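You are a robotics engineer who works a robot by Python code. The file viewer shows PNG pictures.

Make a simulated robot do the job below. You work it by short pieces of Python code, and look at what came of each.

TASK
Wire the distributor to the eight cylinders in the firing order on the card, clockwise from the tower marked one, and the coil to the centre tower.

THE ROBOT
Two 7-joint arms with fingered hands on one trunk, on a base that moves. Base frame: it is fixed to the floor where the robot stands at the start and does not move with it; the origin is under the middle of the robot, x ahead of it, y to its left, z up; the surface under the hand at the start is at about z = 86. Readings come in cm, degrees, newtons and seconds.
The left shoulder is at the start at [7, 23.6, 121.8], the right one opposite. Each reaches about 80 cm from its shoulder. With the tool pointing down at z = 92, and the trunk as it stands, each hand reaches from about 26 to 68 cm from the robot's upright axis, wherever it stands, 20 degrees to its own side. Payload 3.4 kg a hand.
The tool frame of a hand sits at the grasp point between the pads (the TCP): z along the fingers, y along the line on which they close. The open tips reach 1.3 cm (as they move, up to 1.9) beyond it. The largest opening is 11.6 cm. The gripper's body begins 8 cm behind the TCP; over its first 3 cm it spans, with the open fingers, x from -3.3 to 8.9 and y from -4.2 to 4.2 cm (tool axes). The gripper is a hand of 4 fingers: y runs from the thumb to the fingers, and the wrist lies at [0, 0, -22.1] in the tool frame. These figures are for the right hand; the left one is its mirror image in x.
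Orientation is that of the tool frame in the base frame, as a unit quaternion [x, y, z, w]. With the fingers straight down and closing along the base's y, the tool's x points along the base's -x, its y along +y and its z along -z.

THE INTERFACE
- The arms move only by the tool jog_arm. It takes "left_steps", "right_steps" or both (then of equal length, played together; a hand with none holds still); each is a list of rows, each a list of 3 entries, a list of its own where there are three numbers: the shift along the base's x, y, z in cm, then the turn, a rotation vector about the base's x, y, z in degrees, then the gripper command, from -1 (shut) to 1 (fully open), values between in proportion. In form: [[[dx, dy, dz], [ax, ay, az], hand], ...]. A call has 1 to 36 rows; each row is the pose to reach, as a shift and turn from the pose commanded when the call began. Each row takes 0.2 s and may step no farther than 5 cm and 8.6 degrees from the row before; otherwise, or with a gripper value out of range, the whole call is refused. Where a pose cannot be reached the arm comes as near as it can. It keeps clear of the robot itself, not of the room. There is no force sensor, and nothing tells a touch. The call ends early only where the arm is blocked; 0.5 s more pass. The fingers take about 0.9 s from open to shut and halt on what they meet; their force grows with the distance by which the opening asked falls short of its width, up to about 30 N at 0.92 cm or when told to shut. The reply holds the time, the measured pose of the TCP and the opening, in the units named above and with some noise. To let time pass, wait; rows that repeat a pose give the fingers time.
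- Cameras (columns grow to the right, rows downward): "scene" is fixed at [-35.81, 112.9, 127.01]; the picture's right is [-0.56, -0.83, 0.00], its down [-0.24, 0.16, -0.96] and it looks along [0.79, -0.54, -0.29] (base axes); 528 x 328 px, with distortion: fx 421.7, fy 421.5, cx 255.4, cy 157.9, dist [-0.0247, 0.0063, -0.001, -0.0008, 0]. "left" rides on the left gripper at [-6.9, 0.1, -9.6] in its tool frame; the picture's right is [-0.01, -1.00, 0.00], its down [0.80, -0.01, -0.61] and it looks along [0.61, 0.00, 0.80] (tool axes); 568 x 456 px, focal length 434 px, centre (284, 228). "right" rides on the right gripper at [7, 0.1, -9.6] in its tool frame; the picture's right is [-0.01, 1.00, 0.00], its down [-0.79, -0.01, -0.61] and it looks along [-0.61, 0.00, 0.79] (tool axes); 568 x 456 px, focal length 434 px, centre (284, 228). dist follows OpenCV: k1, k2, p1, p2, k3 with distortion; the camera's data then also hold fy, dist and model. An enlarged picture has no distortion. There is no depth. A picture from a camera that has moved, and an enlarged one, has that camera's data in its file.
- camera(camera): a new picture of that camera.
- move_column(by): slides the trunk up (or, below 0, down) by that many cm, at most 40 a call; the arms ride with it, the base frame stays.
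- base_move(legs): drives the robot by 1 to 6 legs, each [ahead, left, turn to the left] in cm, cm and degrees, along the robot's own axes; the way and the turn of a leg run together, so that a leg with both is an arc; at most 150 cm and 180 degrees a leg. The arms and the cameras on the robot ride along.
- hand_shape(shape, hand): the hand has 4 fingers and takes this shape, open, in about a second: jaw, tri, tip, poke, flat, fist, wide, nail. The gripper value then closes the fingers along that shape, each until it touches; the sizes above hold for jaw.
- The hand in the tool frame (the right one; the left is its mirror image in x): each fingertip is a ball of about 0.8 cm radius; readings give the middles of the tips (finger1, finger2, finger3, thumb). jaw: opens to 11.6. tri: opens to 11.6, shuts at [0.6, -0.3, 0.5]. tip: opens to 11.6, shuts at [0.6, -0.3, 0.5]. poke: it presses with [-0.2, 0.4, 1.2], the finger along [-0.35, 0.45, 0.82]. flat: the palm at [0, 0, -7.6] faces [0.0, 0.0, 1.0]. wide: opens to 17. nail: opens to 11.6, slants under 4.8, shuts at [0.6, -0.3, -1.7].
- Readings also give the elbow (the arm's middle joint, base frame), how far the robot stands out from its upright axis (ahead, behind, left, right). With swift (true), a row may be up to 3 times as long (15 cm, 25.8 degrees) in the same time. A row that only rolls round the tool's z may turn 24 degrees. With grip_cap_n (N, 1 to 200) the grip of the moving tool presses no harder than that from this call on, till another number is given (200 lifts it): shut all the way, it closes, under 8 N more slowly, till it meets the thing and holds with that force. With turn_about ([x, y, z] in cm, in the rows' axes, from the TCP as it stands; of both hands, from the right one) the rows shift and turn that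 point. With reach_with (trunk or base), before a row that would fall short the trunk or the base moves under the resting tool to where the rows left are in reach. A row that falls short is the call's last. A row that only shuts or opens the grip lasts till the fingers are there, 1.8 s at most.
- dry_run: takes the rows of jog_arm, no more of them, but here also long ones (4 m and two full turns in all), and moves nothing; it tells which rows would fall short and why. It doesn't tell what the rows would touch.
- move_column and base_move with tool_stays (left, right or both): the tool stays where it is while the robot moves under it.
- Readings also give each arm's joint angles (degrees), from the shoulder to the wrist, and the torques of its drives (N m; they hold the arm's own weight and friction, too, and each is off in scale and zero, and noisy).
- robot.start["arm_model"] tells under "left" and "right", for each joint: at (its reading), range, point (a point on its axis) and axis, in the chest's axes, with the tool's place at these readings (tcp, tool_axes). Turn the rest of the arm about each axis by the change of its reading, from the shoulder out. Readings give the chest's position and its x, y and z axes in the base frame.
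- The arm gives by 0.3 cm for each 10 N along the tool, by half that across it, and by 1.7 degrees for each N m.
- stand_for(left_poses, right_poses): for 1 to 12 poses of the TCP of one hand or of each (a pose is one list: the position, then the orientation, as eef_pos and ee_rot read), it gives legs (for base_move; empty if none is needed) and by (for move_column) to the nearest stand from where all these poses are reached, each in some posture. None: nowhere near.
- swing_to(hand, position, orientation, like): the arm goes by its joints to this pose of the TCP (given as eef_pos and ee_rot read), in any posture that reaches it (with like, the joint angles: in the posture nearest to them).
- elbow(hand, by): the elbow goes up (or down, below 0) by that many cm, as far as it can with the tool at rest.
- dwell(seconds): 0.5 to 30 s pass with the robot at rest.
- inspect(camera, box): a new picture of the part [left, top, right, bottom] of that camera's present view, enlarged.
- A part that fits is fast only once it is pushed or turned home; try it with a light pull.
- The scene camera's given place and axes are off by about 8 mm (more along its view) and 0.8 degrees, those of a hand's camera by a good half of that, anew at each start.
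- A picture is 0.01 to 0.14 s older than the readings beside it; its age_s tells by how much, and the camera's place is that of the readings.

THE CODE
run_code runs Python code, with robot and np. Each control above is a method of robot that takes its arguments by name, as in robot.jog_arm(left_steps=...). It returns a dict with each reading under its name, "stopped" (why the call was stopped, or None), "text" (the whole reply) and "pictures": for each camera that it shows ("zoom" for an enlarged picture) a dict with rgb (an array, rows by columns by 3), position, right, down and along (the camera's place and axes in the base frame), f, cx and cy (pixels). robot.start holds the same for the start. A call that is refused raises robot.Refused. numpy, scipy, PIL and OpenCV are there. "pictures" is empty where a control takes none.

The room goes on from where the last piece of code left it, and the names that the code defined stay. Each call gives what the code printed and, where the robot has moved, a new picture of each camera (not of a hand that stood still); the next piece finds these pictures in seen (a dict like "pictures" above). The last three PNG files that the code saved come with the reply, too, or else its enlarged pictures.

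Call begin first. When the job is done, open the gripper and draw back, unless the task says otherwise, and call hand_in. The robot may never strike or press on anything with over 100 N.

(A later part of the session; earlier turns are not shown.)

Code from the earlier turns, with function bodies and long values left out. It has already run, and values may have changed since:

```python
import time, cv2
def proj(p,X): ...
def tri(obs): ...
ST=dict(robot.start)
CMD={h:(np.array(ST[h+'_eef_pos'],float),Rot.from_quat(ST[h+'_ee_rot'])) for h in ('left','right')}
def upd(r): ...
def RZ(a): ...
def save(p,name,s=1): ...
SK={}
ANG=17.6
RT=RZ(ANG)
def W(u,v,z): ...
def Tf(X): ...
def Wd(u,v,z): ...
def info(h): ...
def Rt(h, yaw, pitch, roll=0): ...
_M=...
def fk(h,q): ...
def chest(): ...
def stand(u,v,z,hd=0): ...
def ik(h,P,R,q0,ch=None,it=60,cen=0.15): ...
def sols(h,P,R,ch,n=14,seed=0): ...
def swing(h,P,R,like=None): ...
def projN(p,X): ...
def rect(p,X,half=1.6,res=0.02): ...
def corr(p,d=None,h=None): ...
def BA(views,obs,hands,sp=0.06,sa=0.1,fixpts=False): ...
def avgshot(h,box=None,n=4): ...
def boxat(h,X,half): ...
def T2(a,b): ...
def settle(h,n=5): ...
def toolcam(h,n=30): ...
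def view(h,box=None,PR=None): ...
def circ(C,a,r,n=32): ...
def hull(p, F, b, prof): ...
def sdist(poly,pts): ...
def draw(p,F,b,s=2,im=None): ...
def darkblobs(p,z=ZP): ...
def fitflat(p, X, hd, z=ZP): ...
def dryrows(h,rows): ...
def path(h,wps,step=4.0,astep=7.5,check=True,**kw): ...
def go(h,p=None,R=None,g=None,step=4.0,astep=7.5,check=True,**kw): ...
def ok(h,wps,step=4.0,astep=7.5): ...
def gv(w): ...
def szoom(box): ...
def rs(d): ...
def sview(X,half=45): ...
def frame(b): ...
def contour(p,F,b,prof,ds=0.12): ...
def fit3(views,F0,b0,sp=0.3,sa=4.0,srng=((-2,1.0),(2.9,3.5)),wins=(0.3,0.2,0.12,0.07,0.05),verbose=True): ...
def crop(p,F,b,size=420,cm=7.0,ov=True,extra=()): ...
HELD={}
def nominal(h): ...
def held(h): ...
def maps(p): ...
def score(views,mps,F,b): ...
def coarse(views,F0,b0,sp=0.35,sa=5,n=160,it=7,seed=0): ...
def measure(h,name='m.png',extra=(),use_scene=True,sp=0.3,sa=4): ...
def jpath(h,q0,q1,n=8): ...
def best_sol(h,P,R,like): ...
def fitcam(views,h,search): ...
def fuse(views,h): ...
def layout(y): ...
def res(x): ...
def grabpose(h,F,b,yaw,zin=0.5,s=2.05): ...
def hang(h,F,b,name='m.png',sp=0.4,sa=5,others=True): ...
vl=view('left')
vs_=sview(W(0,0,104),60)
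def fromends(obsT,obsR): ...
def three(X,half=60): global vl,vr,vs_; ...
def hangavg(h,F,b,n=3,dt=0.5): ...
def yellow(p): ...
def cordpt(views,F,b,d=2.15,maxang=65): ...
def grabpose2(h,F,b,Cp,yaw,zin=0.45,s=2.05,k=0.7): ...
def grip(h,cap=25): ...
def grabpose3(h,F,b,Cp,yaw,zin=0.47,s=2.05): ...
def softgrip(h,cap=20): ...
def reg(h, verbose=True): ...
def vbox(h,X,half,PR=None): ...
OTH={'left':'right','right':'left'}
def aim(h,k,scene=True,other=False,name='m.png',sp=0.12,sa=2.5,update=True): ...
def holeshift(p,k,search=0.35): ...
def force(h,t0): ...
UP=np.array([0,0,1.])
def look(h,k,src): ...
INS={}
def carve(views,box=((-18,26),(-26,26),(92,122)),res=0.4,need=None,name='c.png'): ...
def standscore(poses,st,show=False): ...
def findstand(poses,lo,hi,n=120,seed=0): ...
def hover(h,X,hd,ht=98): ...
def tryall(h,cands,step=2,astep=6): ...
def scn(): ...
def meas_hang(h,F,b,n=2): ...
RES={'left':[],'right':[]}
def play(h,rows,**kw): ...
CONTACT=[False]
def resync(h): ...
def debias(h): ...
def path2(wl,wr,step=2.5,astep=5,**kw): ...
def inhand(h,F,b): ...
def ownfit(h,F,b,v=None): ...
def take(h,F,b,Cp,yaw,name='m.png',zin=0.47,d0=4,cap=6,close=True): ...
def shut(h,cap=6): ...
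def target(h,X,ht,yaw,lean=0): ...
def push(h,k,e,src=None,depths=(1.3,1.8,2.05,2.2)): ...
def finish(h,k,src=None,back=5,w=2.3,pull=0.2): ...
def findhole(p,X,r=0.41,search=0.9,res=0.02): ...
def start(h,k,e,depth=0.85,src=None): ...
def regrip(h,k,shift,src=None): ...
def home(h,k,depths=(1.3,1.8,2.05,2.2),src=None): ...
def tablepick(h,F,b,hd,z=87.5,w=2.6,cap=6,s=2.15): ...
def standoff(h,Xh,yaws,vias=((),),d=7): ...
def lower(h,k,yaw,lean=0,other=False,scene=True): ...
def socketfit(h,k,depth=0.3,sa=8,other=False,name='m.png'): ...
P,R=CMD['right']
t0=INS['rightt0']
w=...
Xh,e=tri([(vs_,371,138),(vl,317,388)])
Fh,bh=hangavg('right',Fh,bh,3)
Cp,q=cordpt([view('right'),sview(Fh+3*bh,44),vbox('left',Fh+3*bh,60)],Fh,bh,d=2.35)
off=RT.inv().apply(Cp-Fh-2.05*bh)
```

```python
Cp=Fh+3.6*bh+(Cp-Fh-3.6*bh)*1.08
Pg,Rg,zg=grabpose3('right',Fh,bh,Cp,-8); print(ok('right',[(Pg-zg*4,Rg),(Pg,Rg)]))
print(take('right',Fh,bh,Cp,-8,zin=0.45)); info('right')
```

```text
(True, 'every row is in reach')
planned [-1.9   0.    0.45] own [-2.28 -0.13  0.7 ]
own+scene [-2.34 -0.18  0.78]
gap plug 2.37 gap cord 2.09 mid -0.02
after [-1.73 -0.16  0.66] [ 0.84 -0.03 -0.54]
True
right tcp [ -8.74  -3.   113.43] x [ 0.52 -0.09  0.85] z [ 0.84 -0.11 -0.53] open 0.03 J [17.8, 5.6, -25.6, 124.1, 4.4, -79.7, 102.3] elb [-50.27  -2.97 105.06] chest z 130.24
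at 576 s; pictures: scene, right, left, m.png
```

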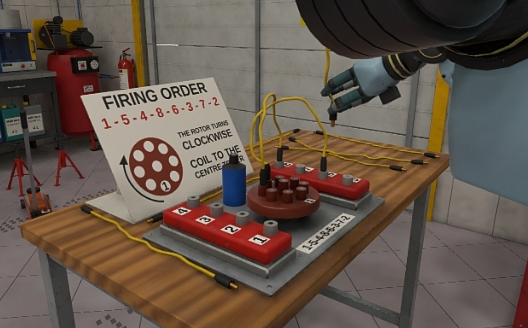

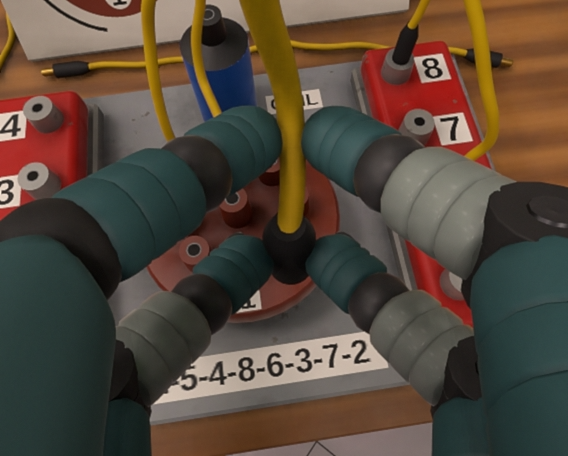

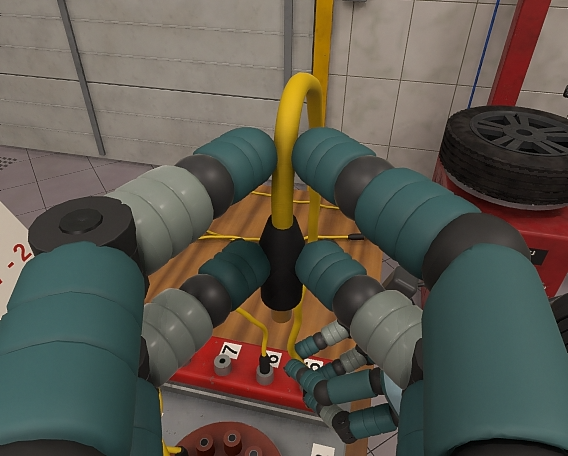

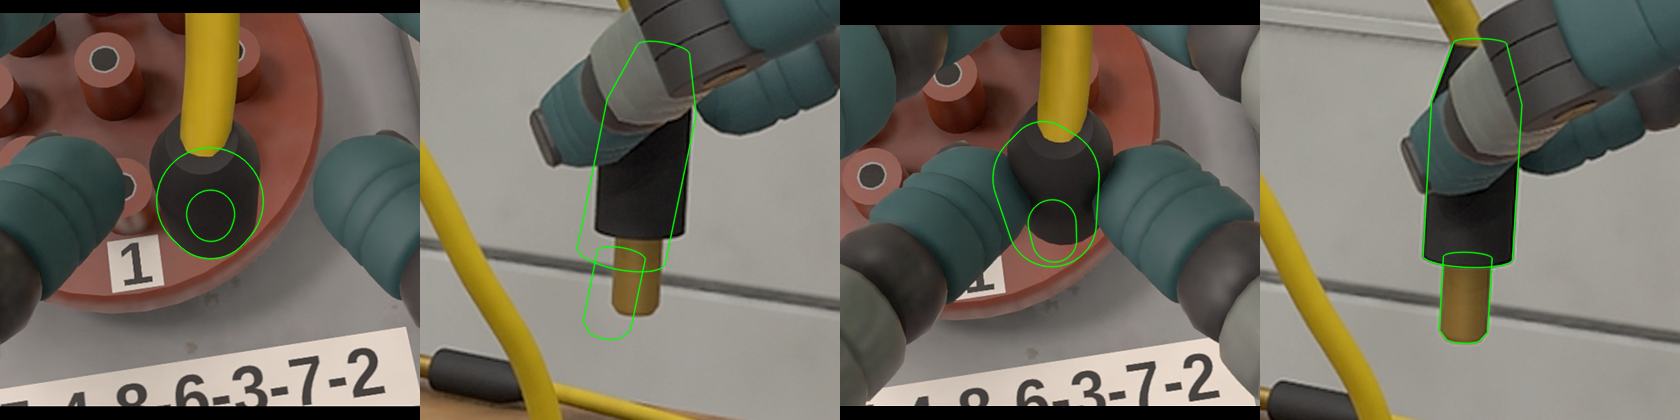

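```python
go('right',g=gv(2.6)); upd(robot.dwell(seconds=2)); print(ST['right_fingertips'])
v=vbox('right',Fh+1.2*bh,120); s1=sview(Fh+bh,44); v3=vbox('left',Fh+bh,48)
ims=[]
P,R=CMD['right']
for x in (v,s1,v3):
    im=crop(x,Fh,bh,cm=9,size=520); c=proj(x,Fh+0.8*bh); s=520/(9*x['f']/((Fh-x['position'])@x['along']))
    for ft in ST['right_fingertips']:
        X=P+R.apply(ft); uv=(proj(x,X)-c)*s+260; cv2.circle(im,tuple(int(a) for a in uv),int(0.8*x['f']/((X-x['position'])@x['along'])*s),(255,0,255),1,cv2.LINE_AA)
    ims.append(im)
save(np.hstack(ims),'m.png')
```

```text
[[1.91, 2.06, 0.43], [-1.86, 2.11, 0.55], [-1.86, -2.12, 0.53], [1.92, -2.07, 0.53]]
at 580 s; pictures: scene, right, m.png
```

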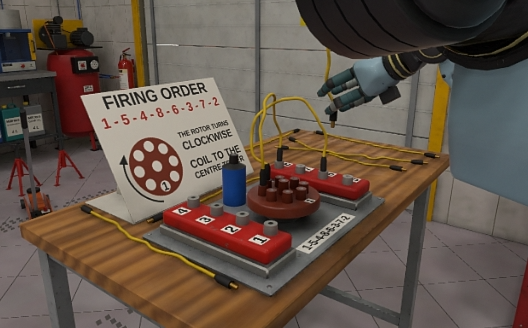

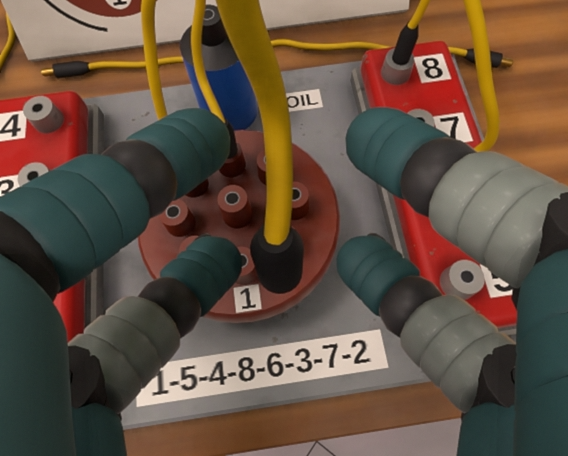

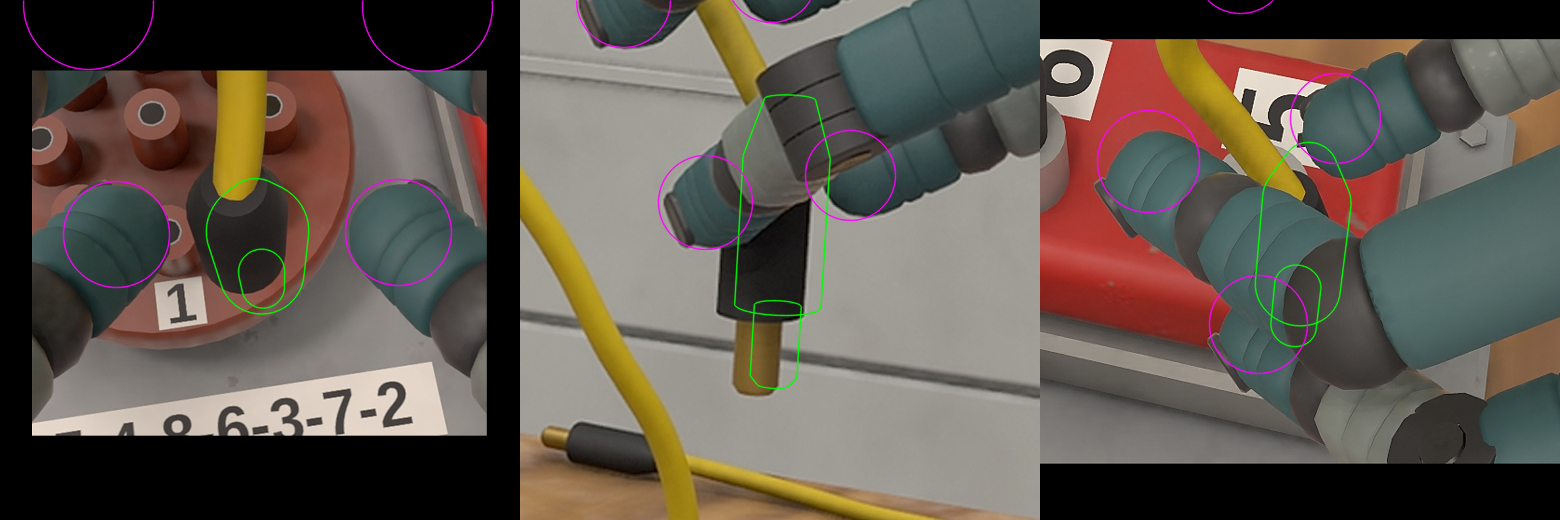

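```python
HELD['right']=(Rg.inv().apply(Fh-Pg),Rg.inv().apply(bh))
go('right',CMD['right'][0]+RZ(-8).apply(Wd(0.35,0.3,-0.05))); upd(robot.dwell(seconds=1))
F,b=held('right'); v=vbox('right',F+1.2*b,120); s1=sview(F+b,44)
go('right',g=gv(2.0)); a=grip('right',6)
save(np.hstack([crop(x,F,b,cm=8) for x in (v,s1,vbox('right',F+1.2*b,120),sview(F+b,44))]),'m.png')
```

```text
gap plug 2.6 gap cord 1.76 mid 0.01
at 584 s; pictures: scene, right, m.png
```

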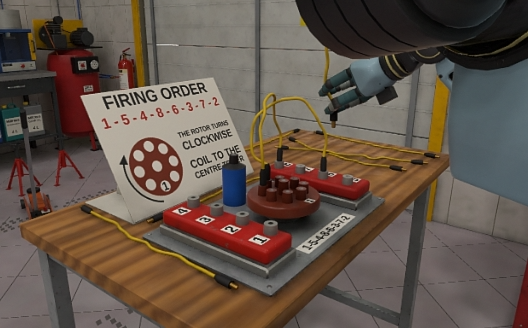

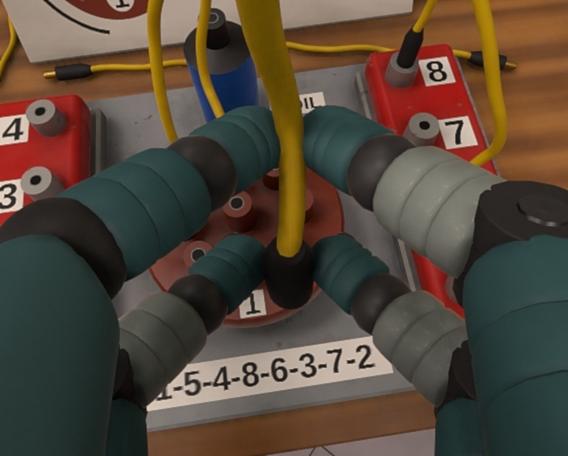

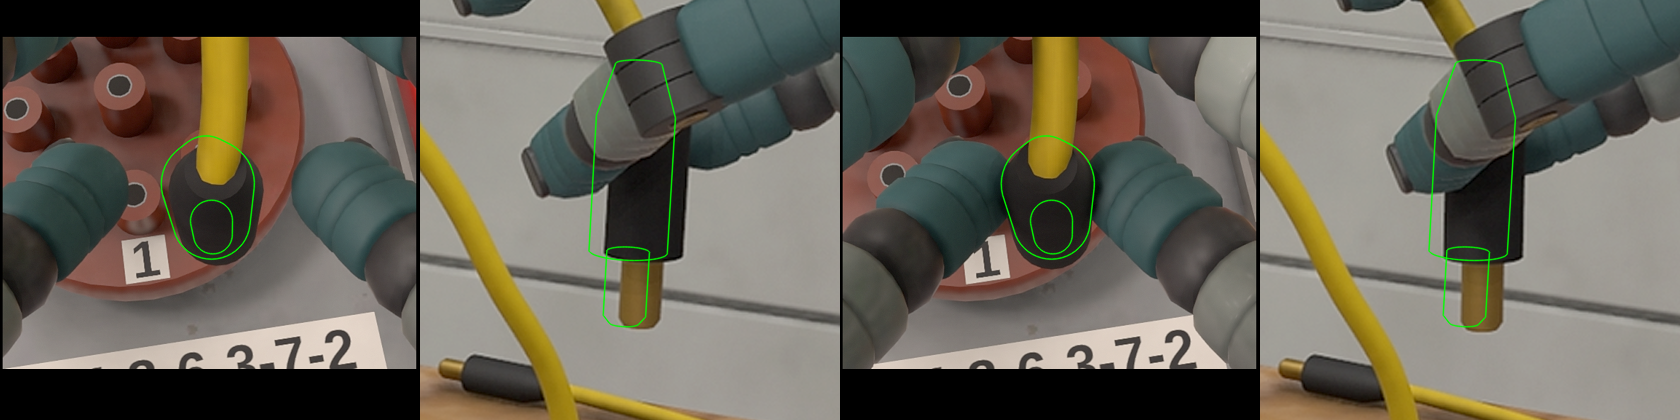

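```python
HELD['right']=(HELD['right'][0]+CMD['right'][1].inv().apply(RZ(-8).apply(Wd(-0.12,0,0))),HELD['right'][1])
Pp,Rp=target('right',SK['NE'],2.5,10)
path2([(W(-5,14,128),Rt('left',-77,90)),(W(-1,17,116),Rt('left',-77,90))],[(Pp+Wd(-8,0,4),Rp),(Pp+Wd(-4,0,1),Rp)],step=2)
RES['right']=[]
for dd in (2.5,1.2,0): go('right',Pp-Wd(dd,0,0),Rp,step=2)
debias('right'); info('right'); info('left')
def aim2(h,k,other=False,name='m.png',sp=0.15,sa=2.5):
    # for grips where the own camera looks along the plug: scene first, then edges in all views
    F,b=held(h); v=vbox(h,F+0.8*b,110,reg(h)); s1=sview(F+0.3*b,44); vs=[v,s1]; cv_=[s1]
    if other: o=vbox(OTH[h],F+0.3*b,60,reg(OTH[h])); vs.append(o); cv_.append(o)
    F1,b1,sc=coarse(cv_,F,b,sp,sa,n=100,it=5)
    if not other:
        d=F-s1['position']; d/=np.linalg.norm(d); F1=F1-((F1-F)@d)*d; b1=b1-((b1-b)@d)*d; b1/=np.linalg.norm(b1)
    F,b=fit3(vs,F1,b1,sp=0.15,sa=2,srng=((-2,1.0),(2.6,3.6)),wins=(0.15,0.1,0.07,0.05),verbose=False); P,R=CMD[h]; HELD[h]=(R.inv().apply(F-P),R.inv().apply(b))
    e=RT.inv().apply(F-1.4*b-SK[k]); print(h,k,'score',round(sc,1),'tip-hole',e,'tilt',np.degrees(RT.inv().apply(b)[:2]),'inhand',inhand(h,F,b)[0])
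    save(np.vstack([np.hstack([crop(v,F,b,extra=[SK[k]]) for v in vs]),np.hstack([crop(v,F,b,ov=False) for v in vs])]),name); return e,F,b
e,F,b=aim2('right','NE')
```

```text
debias right 3 [-0.11 -0.06 -0.08] [ 0.1   0.05 -0.07]
right tcp [  4.28  -3.08 102.55] x [0.53 0.06 0.84] z [ 0.83  0.15 -0.54] open 0.0 J [32.4, 1.8, -25.4, 78.0, 29.2, -50.4, 76.2] elb [-44.22  -4.21 108.69] chest z 130.2
left tcp [ -0.95  16.71 115.95] x [-0.  0. -1.] z [ 0.22 -0.97 -0.  ] open 0.0 J [-55.0, 117.6, 20.7, 118.7, 84.7, 39.9, 91.3] elb [-14.66  59.95 136.  ] chest z 130.2
right reg ['C', 'E'] [0.02 0.01 0.05] [ 0.  0. -0.] res 0.2
right NE score 4.3 tip-hole [-0.3  -0.05  2.38] tilt [ 4.08 -0.12] inhand [-1.97  0.01  0.44]
at 591 s; pictures: scene, right, left, m.png
```

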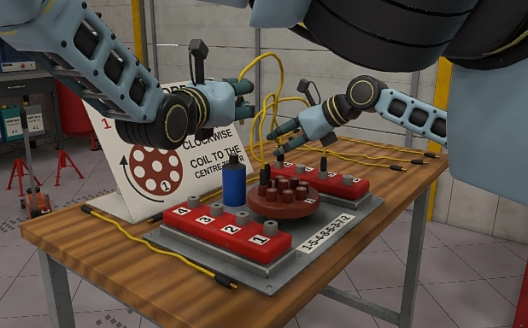

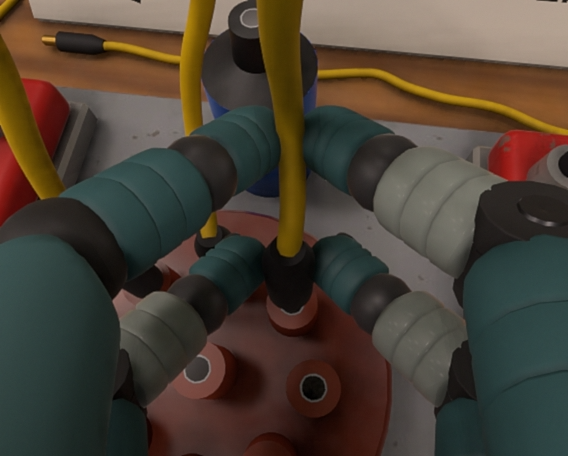

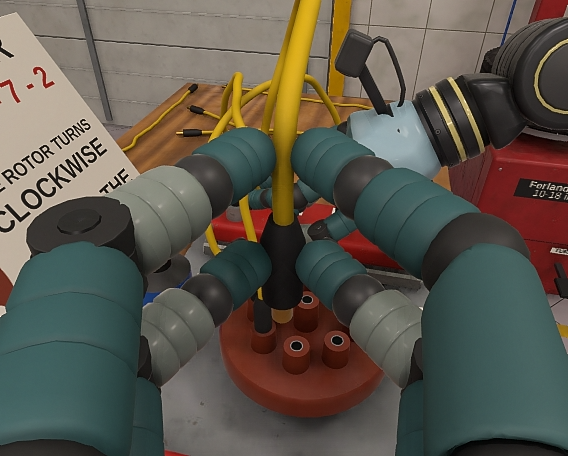

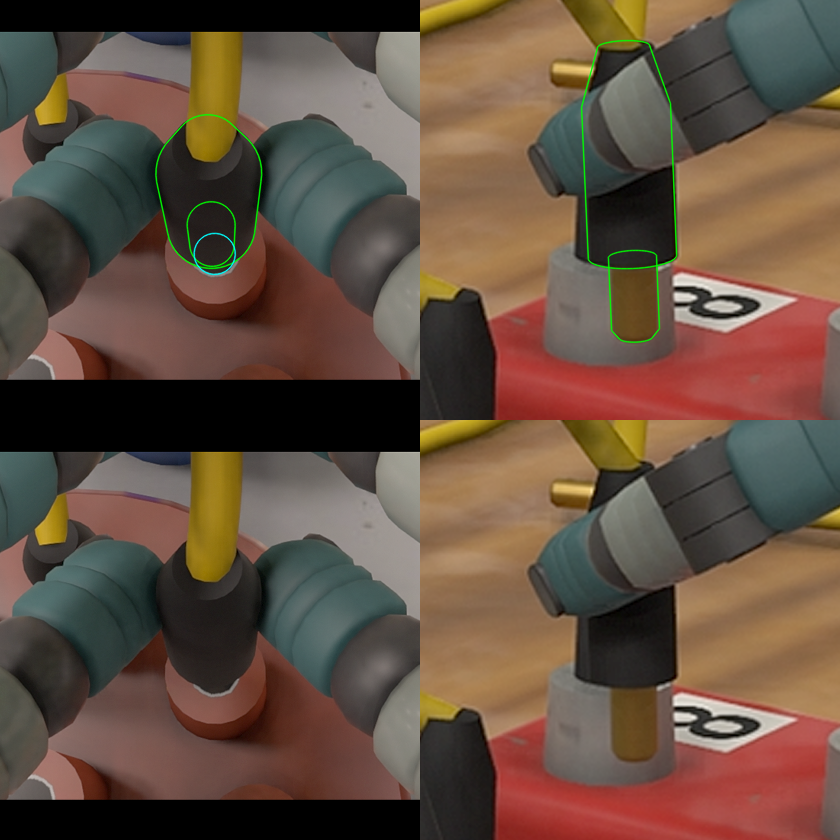

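```python
path('right',[target('right',SK['NE'],1.3,10)],step=1,astep=3); aim2('right','NE')
path('right',[target('right',SK['NE'],0.35,10)],step=1,astep=3); e,F,b=aim2('right','NE')
```

```text
right reg: none
right NE score 4.3 tip-hole [-0.03 -0.    1.36] tilt [-0.35 -0.1 ] inhand [-1.94  0.01  0.37]
right reg: none
right NE score 3.5 tip-hole [0.07 0.03 0.35] tilt [-0.71 -0.38] inhand [-1.93  0.01  0.39]
at 592 s; pictures: scene, right, m.png
```

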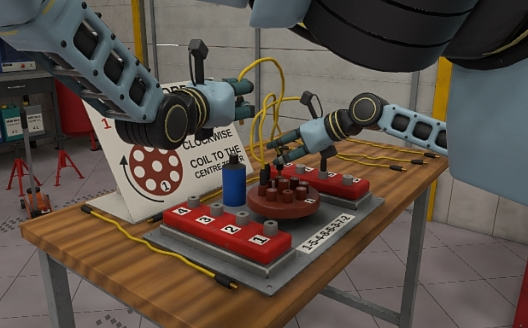

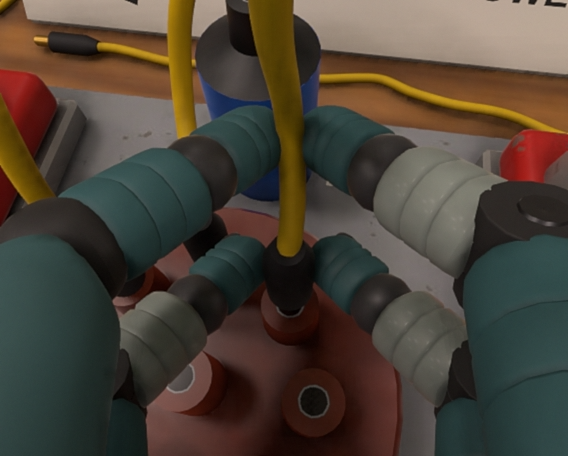

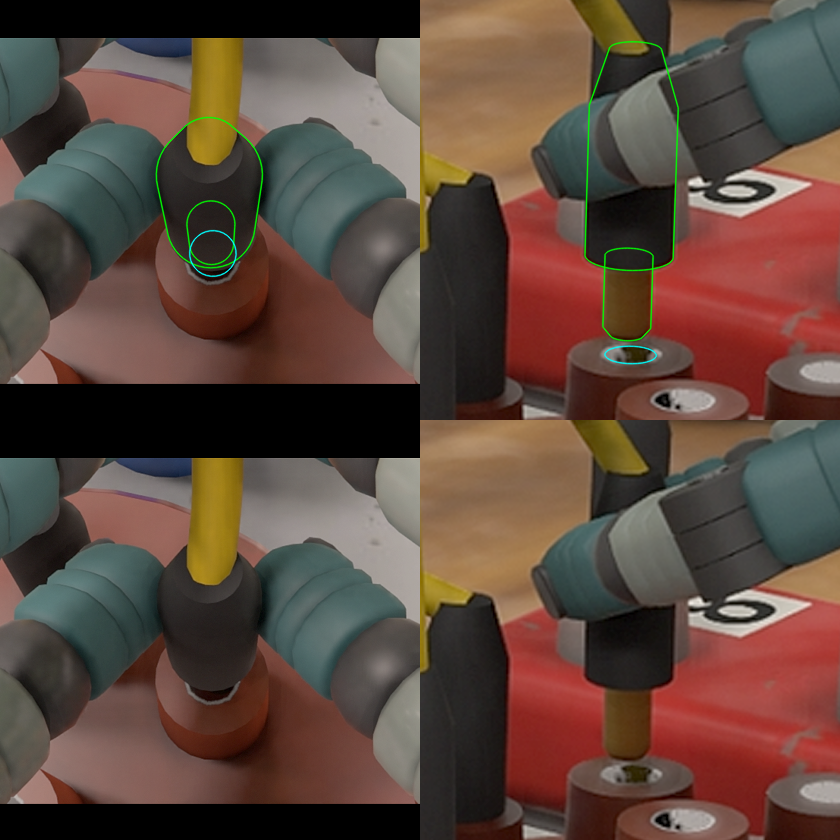

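```python
push('right','NE',np.array([0.05,0.03,0.35]))
```

```text
0.45 [-0.1   0.19  0.24] [-0.6  0.4  2.6]
1.3 [ 0.1  -0.02  0.37] [-3.4  0.4  9.5]
1.8 [ 0.01 -0.02  0.82] [-1.9  1.  14.7]
2.05 [-0.15  0.03  0.53] [-0.6  1.2 12.2]
2.2 [-0.16  0.03  0.67] [-2.4  1.1 14.5]
at 597 s; pictures: scene, right, m.png
```

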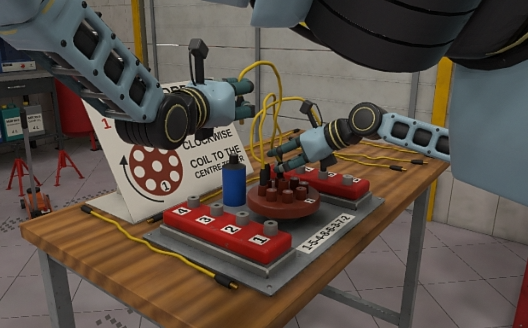

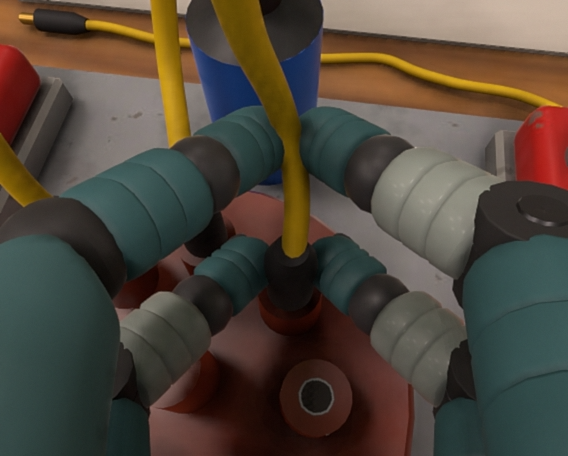

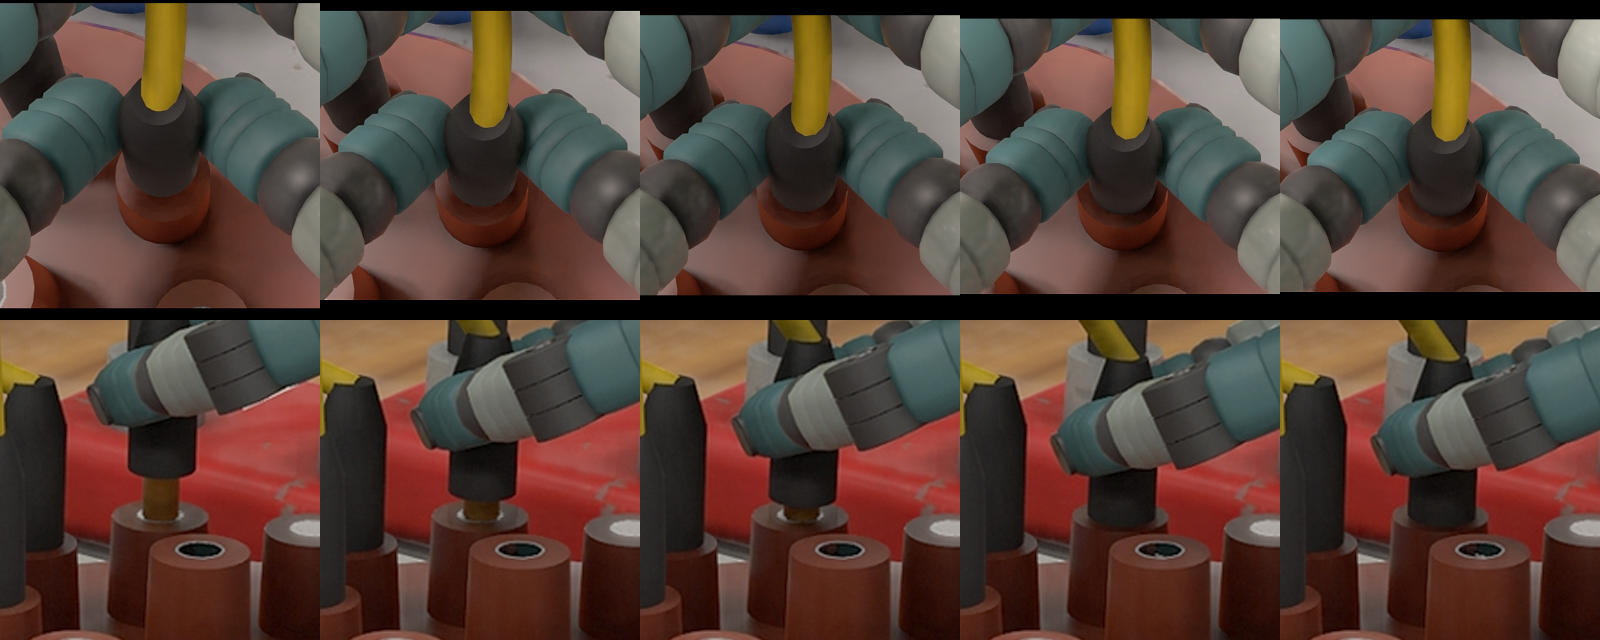

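```python
finish('right','NE')
path('right',[(W(-7,-3,107),Rt('right',10,75)),(W(-12,10,104),Rt('right',15,88),1)],step=2.5); info('right')
HELD['left']=(np.array([3.95,-0.08,1.25]),np.array([-0.99,0,-0.13]))
Pp,Rp=target('left',SK['c3'],2.5,-80)
path('left',[(W(8,20,109),Rt('left',-80,85))],step=1.5); RES['left']=[]
for dd in (2.4,1.2,0): go('left',Pp+Wd(dd,dd/2,dd),Rp,step=1.5)
debias('left'); info('left')
save(np.hstack([view('left')['rgb'],view('right')['rgb']]),'l.png')
```

```text
relaxed [0.2 2.1 6.2]
pull [-0.02  0.07 -0.03] [-1.3  2.3 -0.4]
right tcp [-11.93  10.13 103.96] x [0.03 0.01 1.  ] z [ 0.97  0.26 -0.03] open 11.55 J [-9.2, 14.9, -34.8, 114.1, 34.5, -11.0, 62.4] elb [-63.52  -0.32 103.58] chest z 130.26
Traceback (most recent call last):
  File "code124", line 7, in <module>
    for dd in (2.4,1.2,0): go('left',Pp+Wd(dd,dd/2,dd),Rp,step=1.5)
                           ~~^^^^^^^^^^^^^^^^^^^^^^^^^^^^^^^^^^^^^^
  File "code25", line 17, in go
    return path(h,[(p,R,g)],step,astep,check,**kw)
  File "code25", line 10, in path
    if not o: raise RuntimeError('dry: '+t[:330])
              ^^^^^^^^^^^^^^^^^^^^^^^^^^^^^^^^^^^
RuntimeError: dry: left hand would fall short: row 1, 2, 3, 4 (row 1: joint 1, 2 at its end (1 is at the shoulder); short by 0.8 cm and 0.0 degrees; another posture of the arm reaches the last pose; with reach_with the robot looks for a place from which the rows are in reach)
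at 607 s; pictures: scene, right, left, f.png
```

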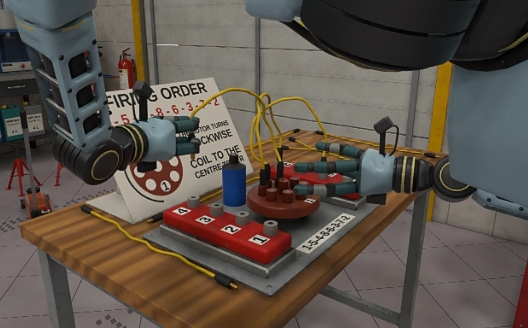

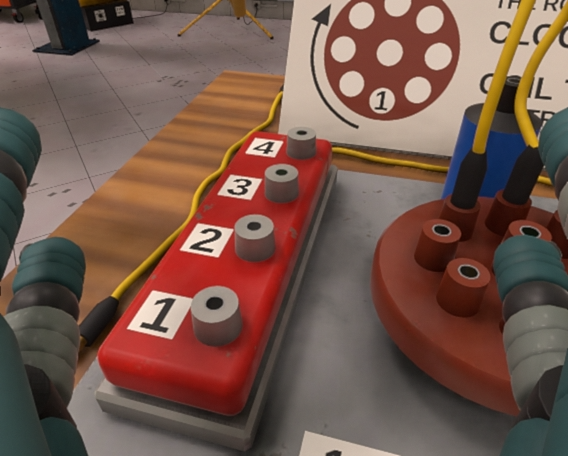

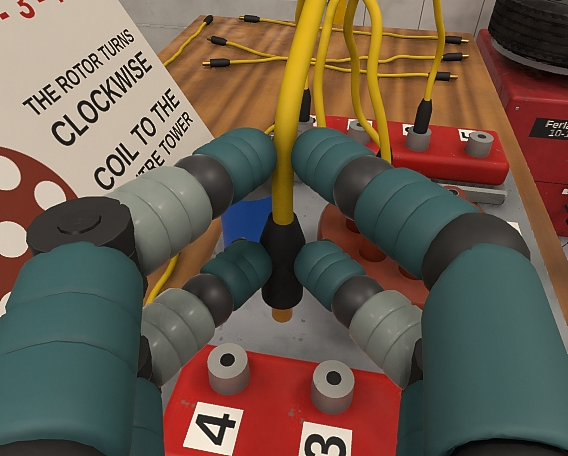

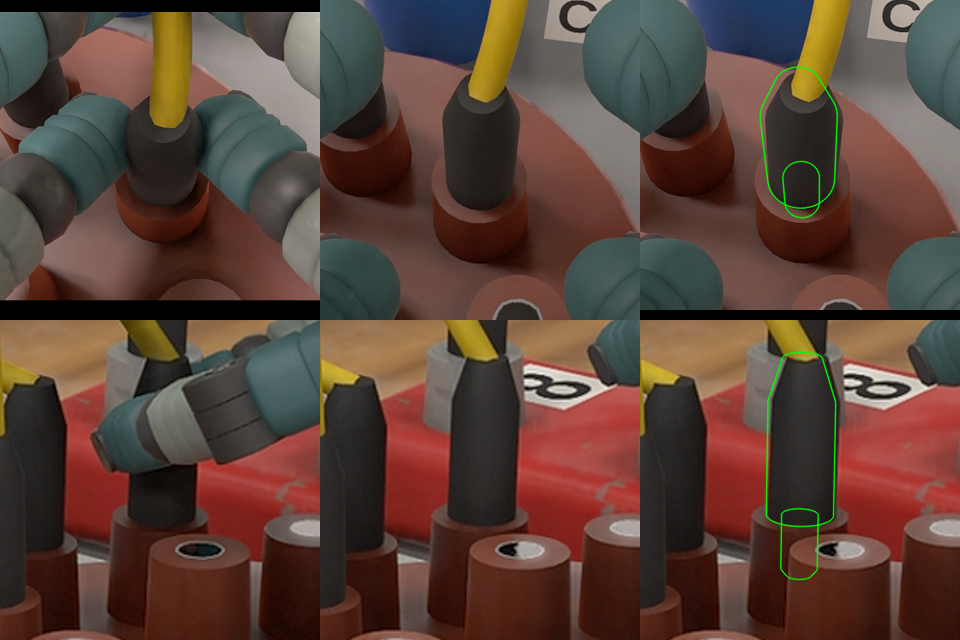

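```python
info('left'); r=upd(robot.elbow(hand='left',by=-22)); info('left'); print([l for l in r['text'].split('\n') if 'elbow' in l or 'short' in l]); print(Tf(CMD['left'][0]))
print(ok('left',[(Pp,Rp),(Pp-UP*4.5,Rp)],step=1.5))
```

```text
left tcp [  8.13  19.68 109.01] x [-0.02  0.08 -1.  ] z [ 0.18 -0.98 -0.08] open 0.0 J [-66.2, 140.6, 8.1, 88.5, 83.7, 63.0, 112.0] elb [-10.77  50.5  136.22] chest z 130.09
left tcp [  8.13  19.64 108.98] x [-0.02  0.08 -1.  ] z [ 0.18 -0.98 -0.08] open 0.0 J [-66.2, 140.6, 8.1, 88.5, 83.7, 63.0, 112.0] elb [-11.    50.11 136.23] chest z 130.09
['left_elbow: [4.52, 103.89, 136.23]', 'right_elbow: [-30.31, 39.7, 103.48]']
[  8.  20. 109.]
(False, 'left hand would fall short: row 1, 2, 3, 4, 5, 6, 7, 8, 9 (row 1: joint 1, 2 at its end (1 is at the shoulder); short by 0.8 cm and 0.0 degrees; another posture of the arm reaches the last pose; with reach_with the robot looks for a place from which the rows are in reach)')
at 607 s; pictures: scene
```

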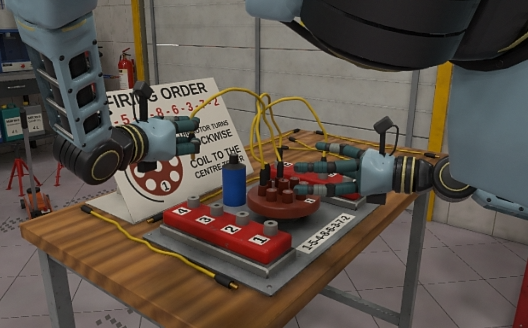

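```python
def selfmotion(h,ch=None,q0=None,n=400):
    q0=np.array(q0 if q0 is not None else ST[h+'_joint angles'],float); P,R=CMD[h]; q0,e,m,pts=ik(h,P,R,q0,ch,it=30,cen=0); rg=_M[h]['rg']; out=[]
    for sg in (1,-1):
        q=q0.copy(); prev=None; tr=[]
        for i in range(n):
            p,Rm,pts,axs=fk(h,q); J=np.vstack([np.cross(axs,p-pts).T,20*axs.T]); v=np.linalg.svd(J)[2][-1]
            v=v*(sg*np.sign(v[0]+1e-9) if prev is None else np.sign(v@prev)); prev=v; q2=q+3*v
            if (q2<rg[:,0]).any() or (q2>rg[:,1]).any(): break
            q,e,m,pts=ik(h,P,R,q2,ch,it=2,cen=0); tr.append((q.round(0),Tf(pts[3])))
        out.append(tr[-1] if tr else None)
    return q0.round(0),e,out
x,y,hd_=ST['robot x, y, heading']; u_,v_=Tf([x,y,0])[:2]
for cz in (122,116,110,105): print(cz,selfmotion('left',stand(u_,v_,cz,hd_-ANG)))
```

```text
122 (array([-49., 140.,   2.,  95.,  80.,  59., 120.]), np.float64(1.2635163700318797e-06), [(array([-50., 146.,  -3.,  95.,  86.,  65., 119.]), array([-13.44,  49.38, 134.61])), (array([-65., 114.,  38.,  95.,  44.,  37., 136.]), array([-15.1 ,  60.35, 125.47]))])
116 (array([-38., 141.,  -2.,  99.,  78.,  57., 127.]), np.float64(9.520387840821786e-07), [(array([-66., 107.,  52.,  99.,  22.,  31., 158.]), array([-16.7 ,  62.54, 118.71])), (array([-38., 146.,  -5.,  99.,  83.,  61., 126.]), array([-15.9,  50.8, 132. ]))])
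110 (array([-28., 144.,  -4.,  99.,  76.,  56., 136.]), np.float64(1.1599550655844323e-06), [(array([-50., 108.,  44.,  99.,  16.,  30., 171.]), array([-17.41,  62.84, 115.12])), (array([-29., 145.,  -5.,  99.,  78.,  57., 135.]), array([-18.44,  52.38, 128.38]))])
105 (array([-22., 147.,  -6.,  98.,  74.,  56., 144.]), np.float64(1.6369469397891802e-06), [(array([-31., 115.,  27.,  98.,  25.,  33., 171.]), array([-18.33,  61.94, 114.72])), None])
at 607 s; pictures: none, as the robot has not moved
```

```python
def col(by,stay='both'):
    keep={h:CMD[h] for h in CMD}; r=upd(robot.move_column(by=float(by),**({'tool_stays':stay} if stay else {})))
    for h in CMD:
        resync(h)
        if stay in ('both',h) and np.linalg.norm(CMD[h][0]-keep[h][0])<0.35: CMD[h]=keep[h]
    print('chest',ST['chest position'][2],[l for l in r['text'].split('\n') if 'short' in l]); return r
col(-18); info('left'); info('right')
print(ok('left',[(Pp,Rp),(Pp-UP*4.8,Rp)],step=1.5))
```

```text
chest 112.14 []
left tcp [  8.1   19.65 109.01] x [-0.02  0.08 -1.  ] z [ 0.18 -0.98 -0.08] open 0.0 J [-31.0, 144.5, -4.0, 101.1, 79.5, 56.2, 130.9] elb [-17.08  52.71 129.6 ] chest z 112.14
right tcp [-11.96  10.17 103.93] x [0.03 0.01 1.  ] z [ 0.97  0.26 -0.03] open 11.55 J [-2.7, -3.6, -29.1, 136.7, 18.2, -50.6, 72.9] elb [-56.6    5.47  85.13] chest z 112.14
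(True, 'every row is in reach')
at 611 s; pictures: scene
```

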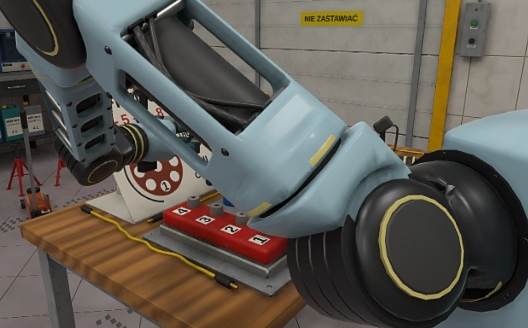

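```python
RES['left']=[]
for dd in (2.4,1.2,0): go('left',Pp+Wd(dd,dd/2,dd),Rp,step=1.5)
debias('left'); info('left')
e,F,b=aim('left','c3',scene=False,other=True,sp=0.25,sa=4)
e,F,b=lower('left','c3',-80,other=True,scene=False)
```

```text
debias left 3 [-0.11 -0.02  0.03] [ 0.08 -0.11 -0.21]
left tcp [  5.57  16.04 101.79] x [-0.02  0.13 -0.99] z [ 0.17 -0.98 -0.13] open 0.0 J [-44.3, 131.7, 13.9, 104.1, 73.3, 40.2, 120.8] elb [-14.26  55.48 123.85] chest z 112.21
left reg ['C', 'E', 'SE', 'S', 'SW', 'coil', 'c3'] [ 0.05 -0.   -0.07] [ 0.03  0.04 -0.08] res 0.4
right reg ['C', 'SW', 'W', 'c1', 'c2', 'c3'] [0.05 0.09 0.02] [-0.08 -0.07  0.13] res 0.6
left c3 score 7.6 tip-hole [-0.03 -0.04  2.42] tilt [ 0.38 -3.18] inhand [ 1.99 -0.02  1.23]
left reg ['SW', 'c3'] [ 0.14  0.01 -0.15] [ 0.01 -0.01  0.22] res 0.7
right reg ['C', 'SW', 'W', 'c1', 'c2', 'c3'] [0.04 0.09 0.03] [-0.09 -0.07  0.11] res 0.5
left c3 score 8.0 tip-hole [0.09 0.05 1.26] tilt [-0.07  0.24] inhand [2.04 0.08 1.18]
left reg ['C', 'E', 'SE', 'S', 'SW', 'W', 'coil', 'c3'] [ 0.09 -0.01 -0.05] [ 0.04 -0.01  0.27] res 0.8
right reg ['C', 'SW', 'W', 'c1', 'c2'] [0.04 0.1  0.04] [-0.07 -0.08  0.16] res 0.5
left c3 score 7.6 tip-hole [-0.06 -0.01  0.4 ] tilt [ 0.26 -0.26] inhand [1.98 0.03 1.2 ]
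at 615 s; pictures: scene, left, m.png
```

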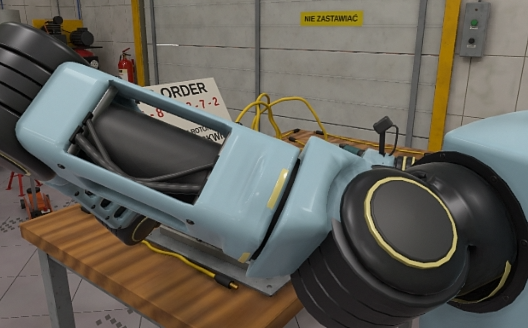

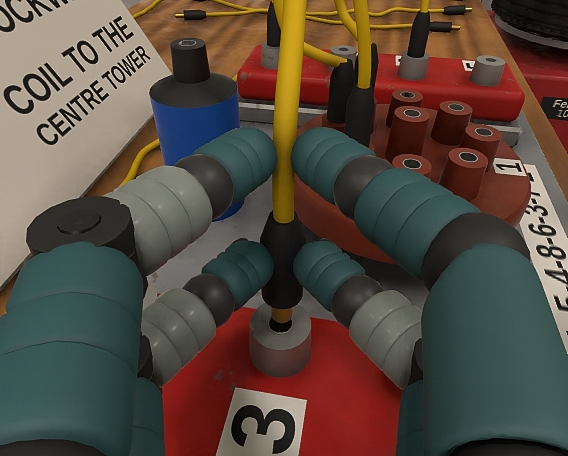

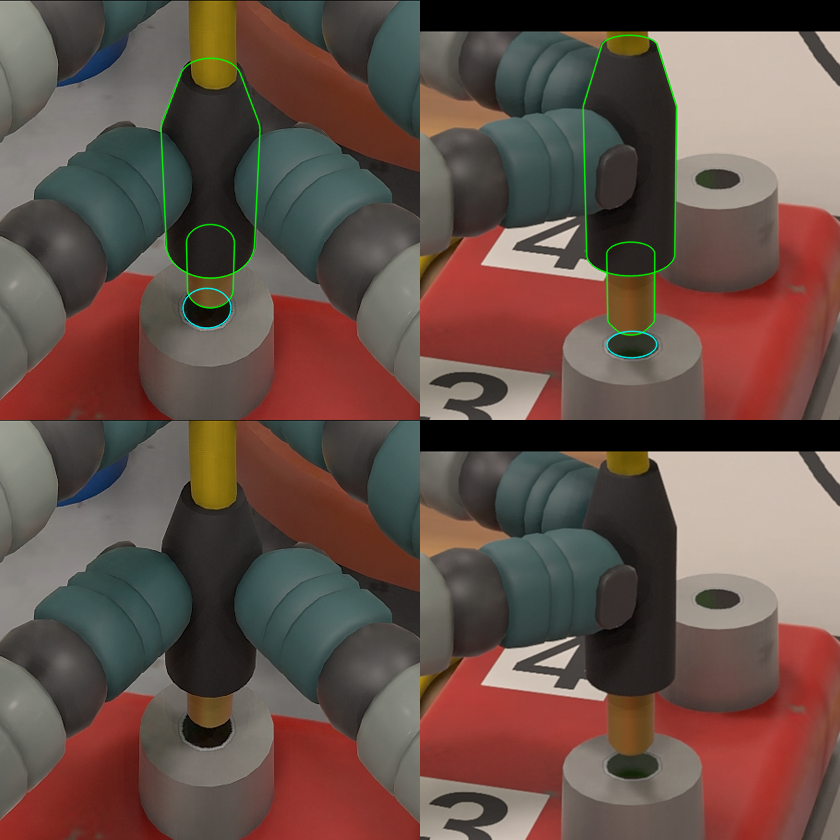

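```python
def depthfit(h,k,d0,views,sa=3):
    b=UP.copy(); F=SK[k]+UP*(1.4-d0); vs=[]
    for s_ in views: vs.append(sview(F,44) if s_=='scene' else vbox(s_,F+0.8*b,120 if s_==h else 60,reg(s_,False)))
    F,b,sc=coarse(vs,F,b,0.2,sa,n=120,it=6); F,b=fit3(vs,F,b,wins=(0.1,0.07,0.05),verbose=False)
    print('depth',round(1.4-(F-SK[k])[2],2),'xy',RT.inv().apply(F-SK[k])[:2],'tilt',np.degrees(RT.inv().apply(b)[:2]),'inhand',inhand(h,F,b)[0]); return F,b,np.vstack([crop(v,F,b,size=320) for v in vs])
ims=start('left','c3',np.array([-0.05,0.01,0.4]),depth=0.95,src=('left','right'))
F,b,im=depthfit('left','c3',0.7,('left','right')); save(np.hstack(ims+[im]),'m.png')
```

```text
0.45 [ 0.03  0.1  -0.06] [0.6 0.1 1.6]
0.95 [ 0.05 -0.01  0.1 ] [ 0.7 -0.3  3.7]
depth 0.75 xy [ 0.04 -0.05] tilt [ 0.02 -1.76] inhand [1.78 0.05 1.26]
at 618 s; pictures: scene, left, m.png
```

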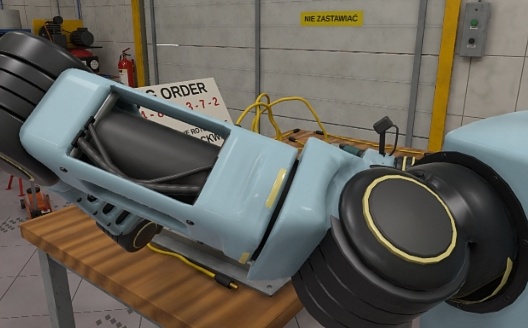

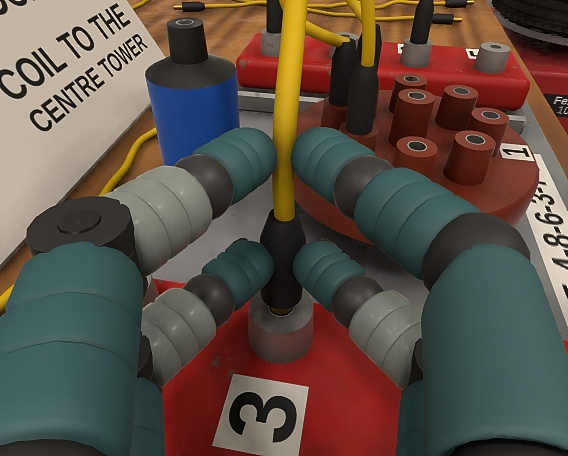

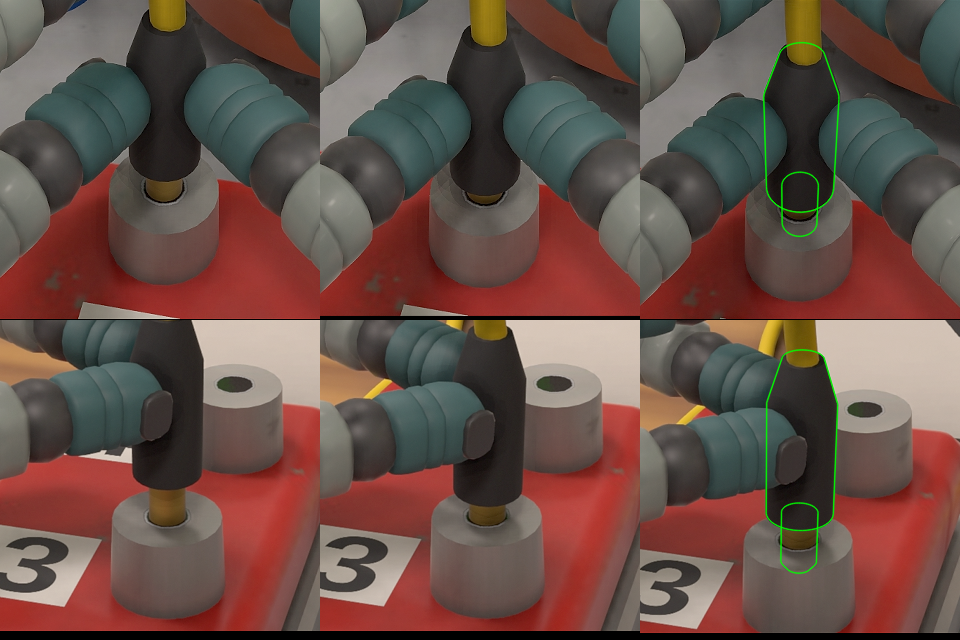

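```python
ims=regrip('left','c3',0.8,src=('left','right')); save(np.hstack(ims),'m.png'); info('left')
```

```text
gap plug 2.52 gap cord 1.1 mid 0.0
left tcp [ 5.86 15.62 98.53] x [-0.02  0.08 -1.  ] z [ 0.18 -0.98 -0.08] open 0.13 J [-54.6, 130.7, 19.0, 101.4, 76.9, 43.5, 113.4] elb [-12.98  55.12 120.59] chest z 112.14
at 622 s; pictures: scene, left, m.png
```

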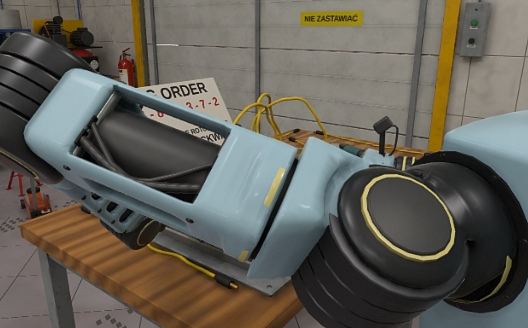

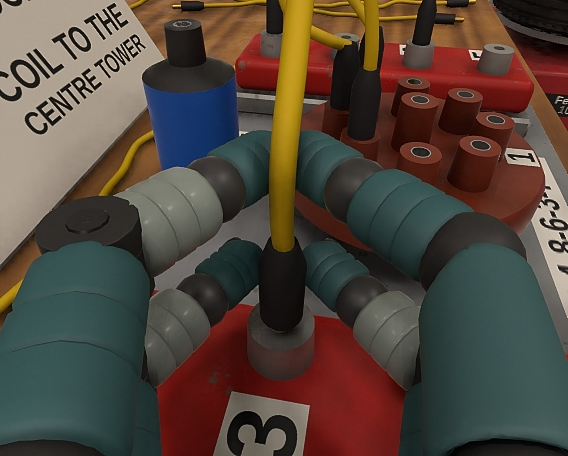

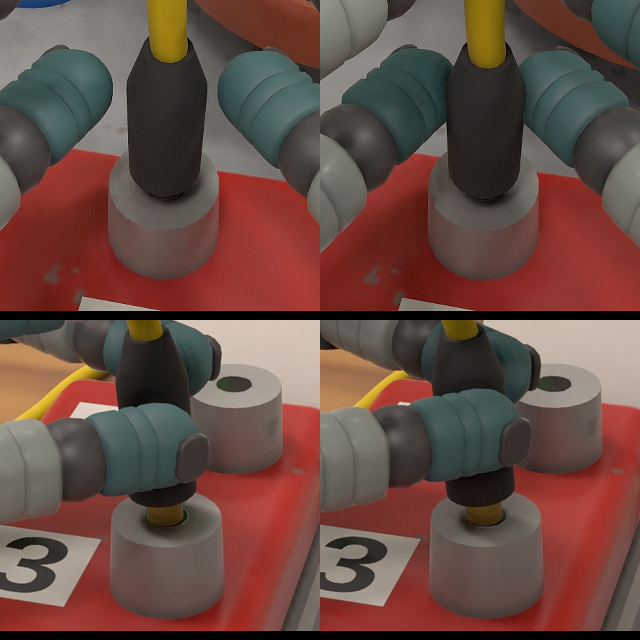

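```python
F,b,im=depthfit('left','c3',0.65,('left','right')); save(im,'m.png'); print(Tf(INS['left'][0]),Tf(CMD['left'][0]))
```

```text
depth 0.74 xy [0.01 0.09] tilt [-1.57  4.57] inhand [1.99 0.03 0.1 ]
[ 5.7  15.52 99.42] [ 5.7  15.52 98.59]
at 622 s; pictures: m.png
```

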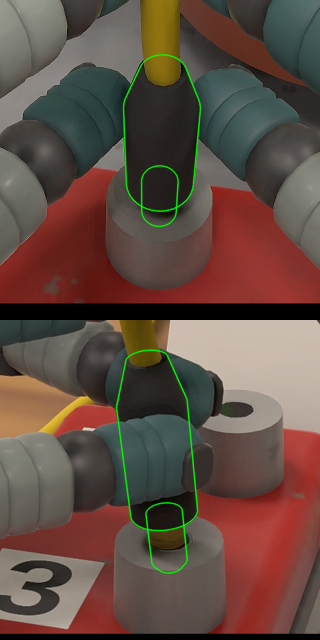

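```python
ims=regrip('left','c3',-0.35,src=('left','right')); go('left',CMD['left'][0]-[0,0,0.12],check=False)
F,b,im=depthfit('left','c3',0.74,('left','right')); save(np.hstack(ims+[im]),'m.png'); print(Tf(INS['left'][0]),Tf(CMD['left'][0]))
```

```text
gap plug 2.64 gap cord 1.36 mid 0.01
depth 0.78 xy [0.02 0.07] tilt [-0.39  3.52] inhand [1.99 0.07 0.52]
[ 5.64 15.87 99.42] [ 5.64 15.87 98.59]
at 627 s; pictures: scene, left, m.png
```

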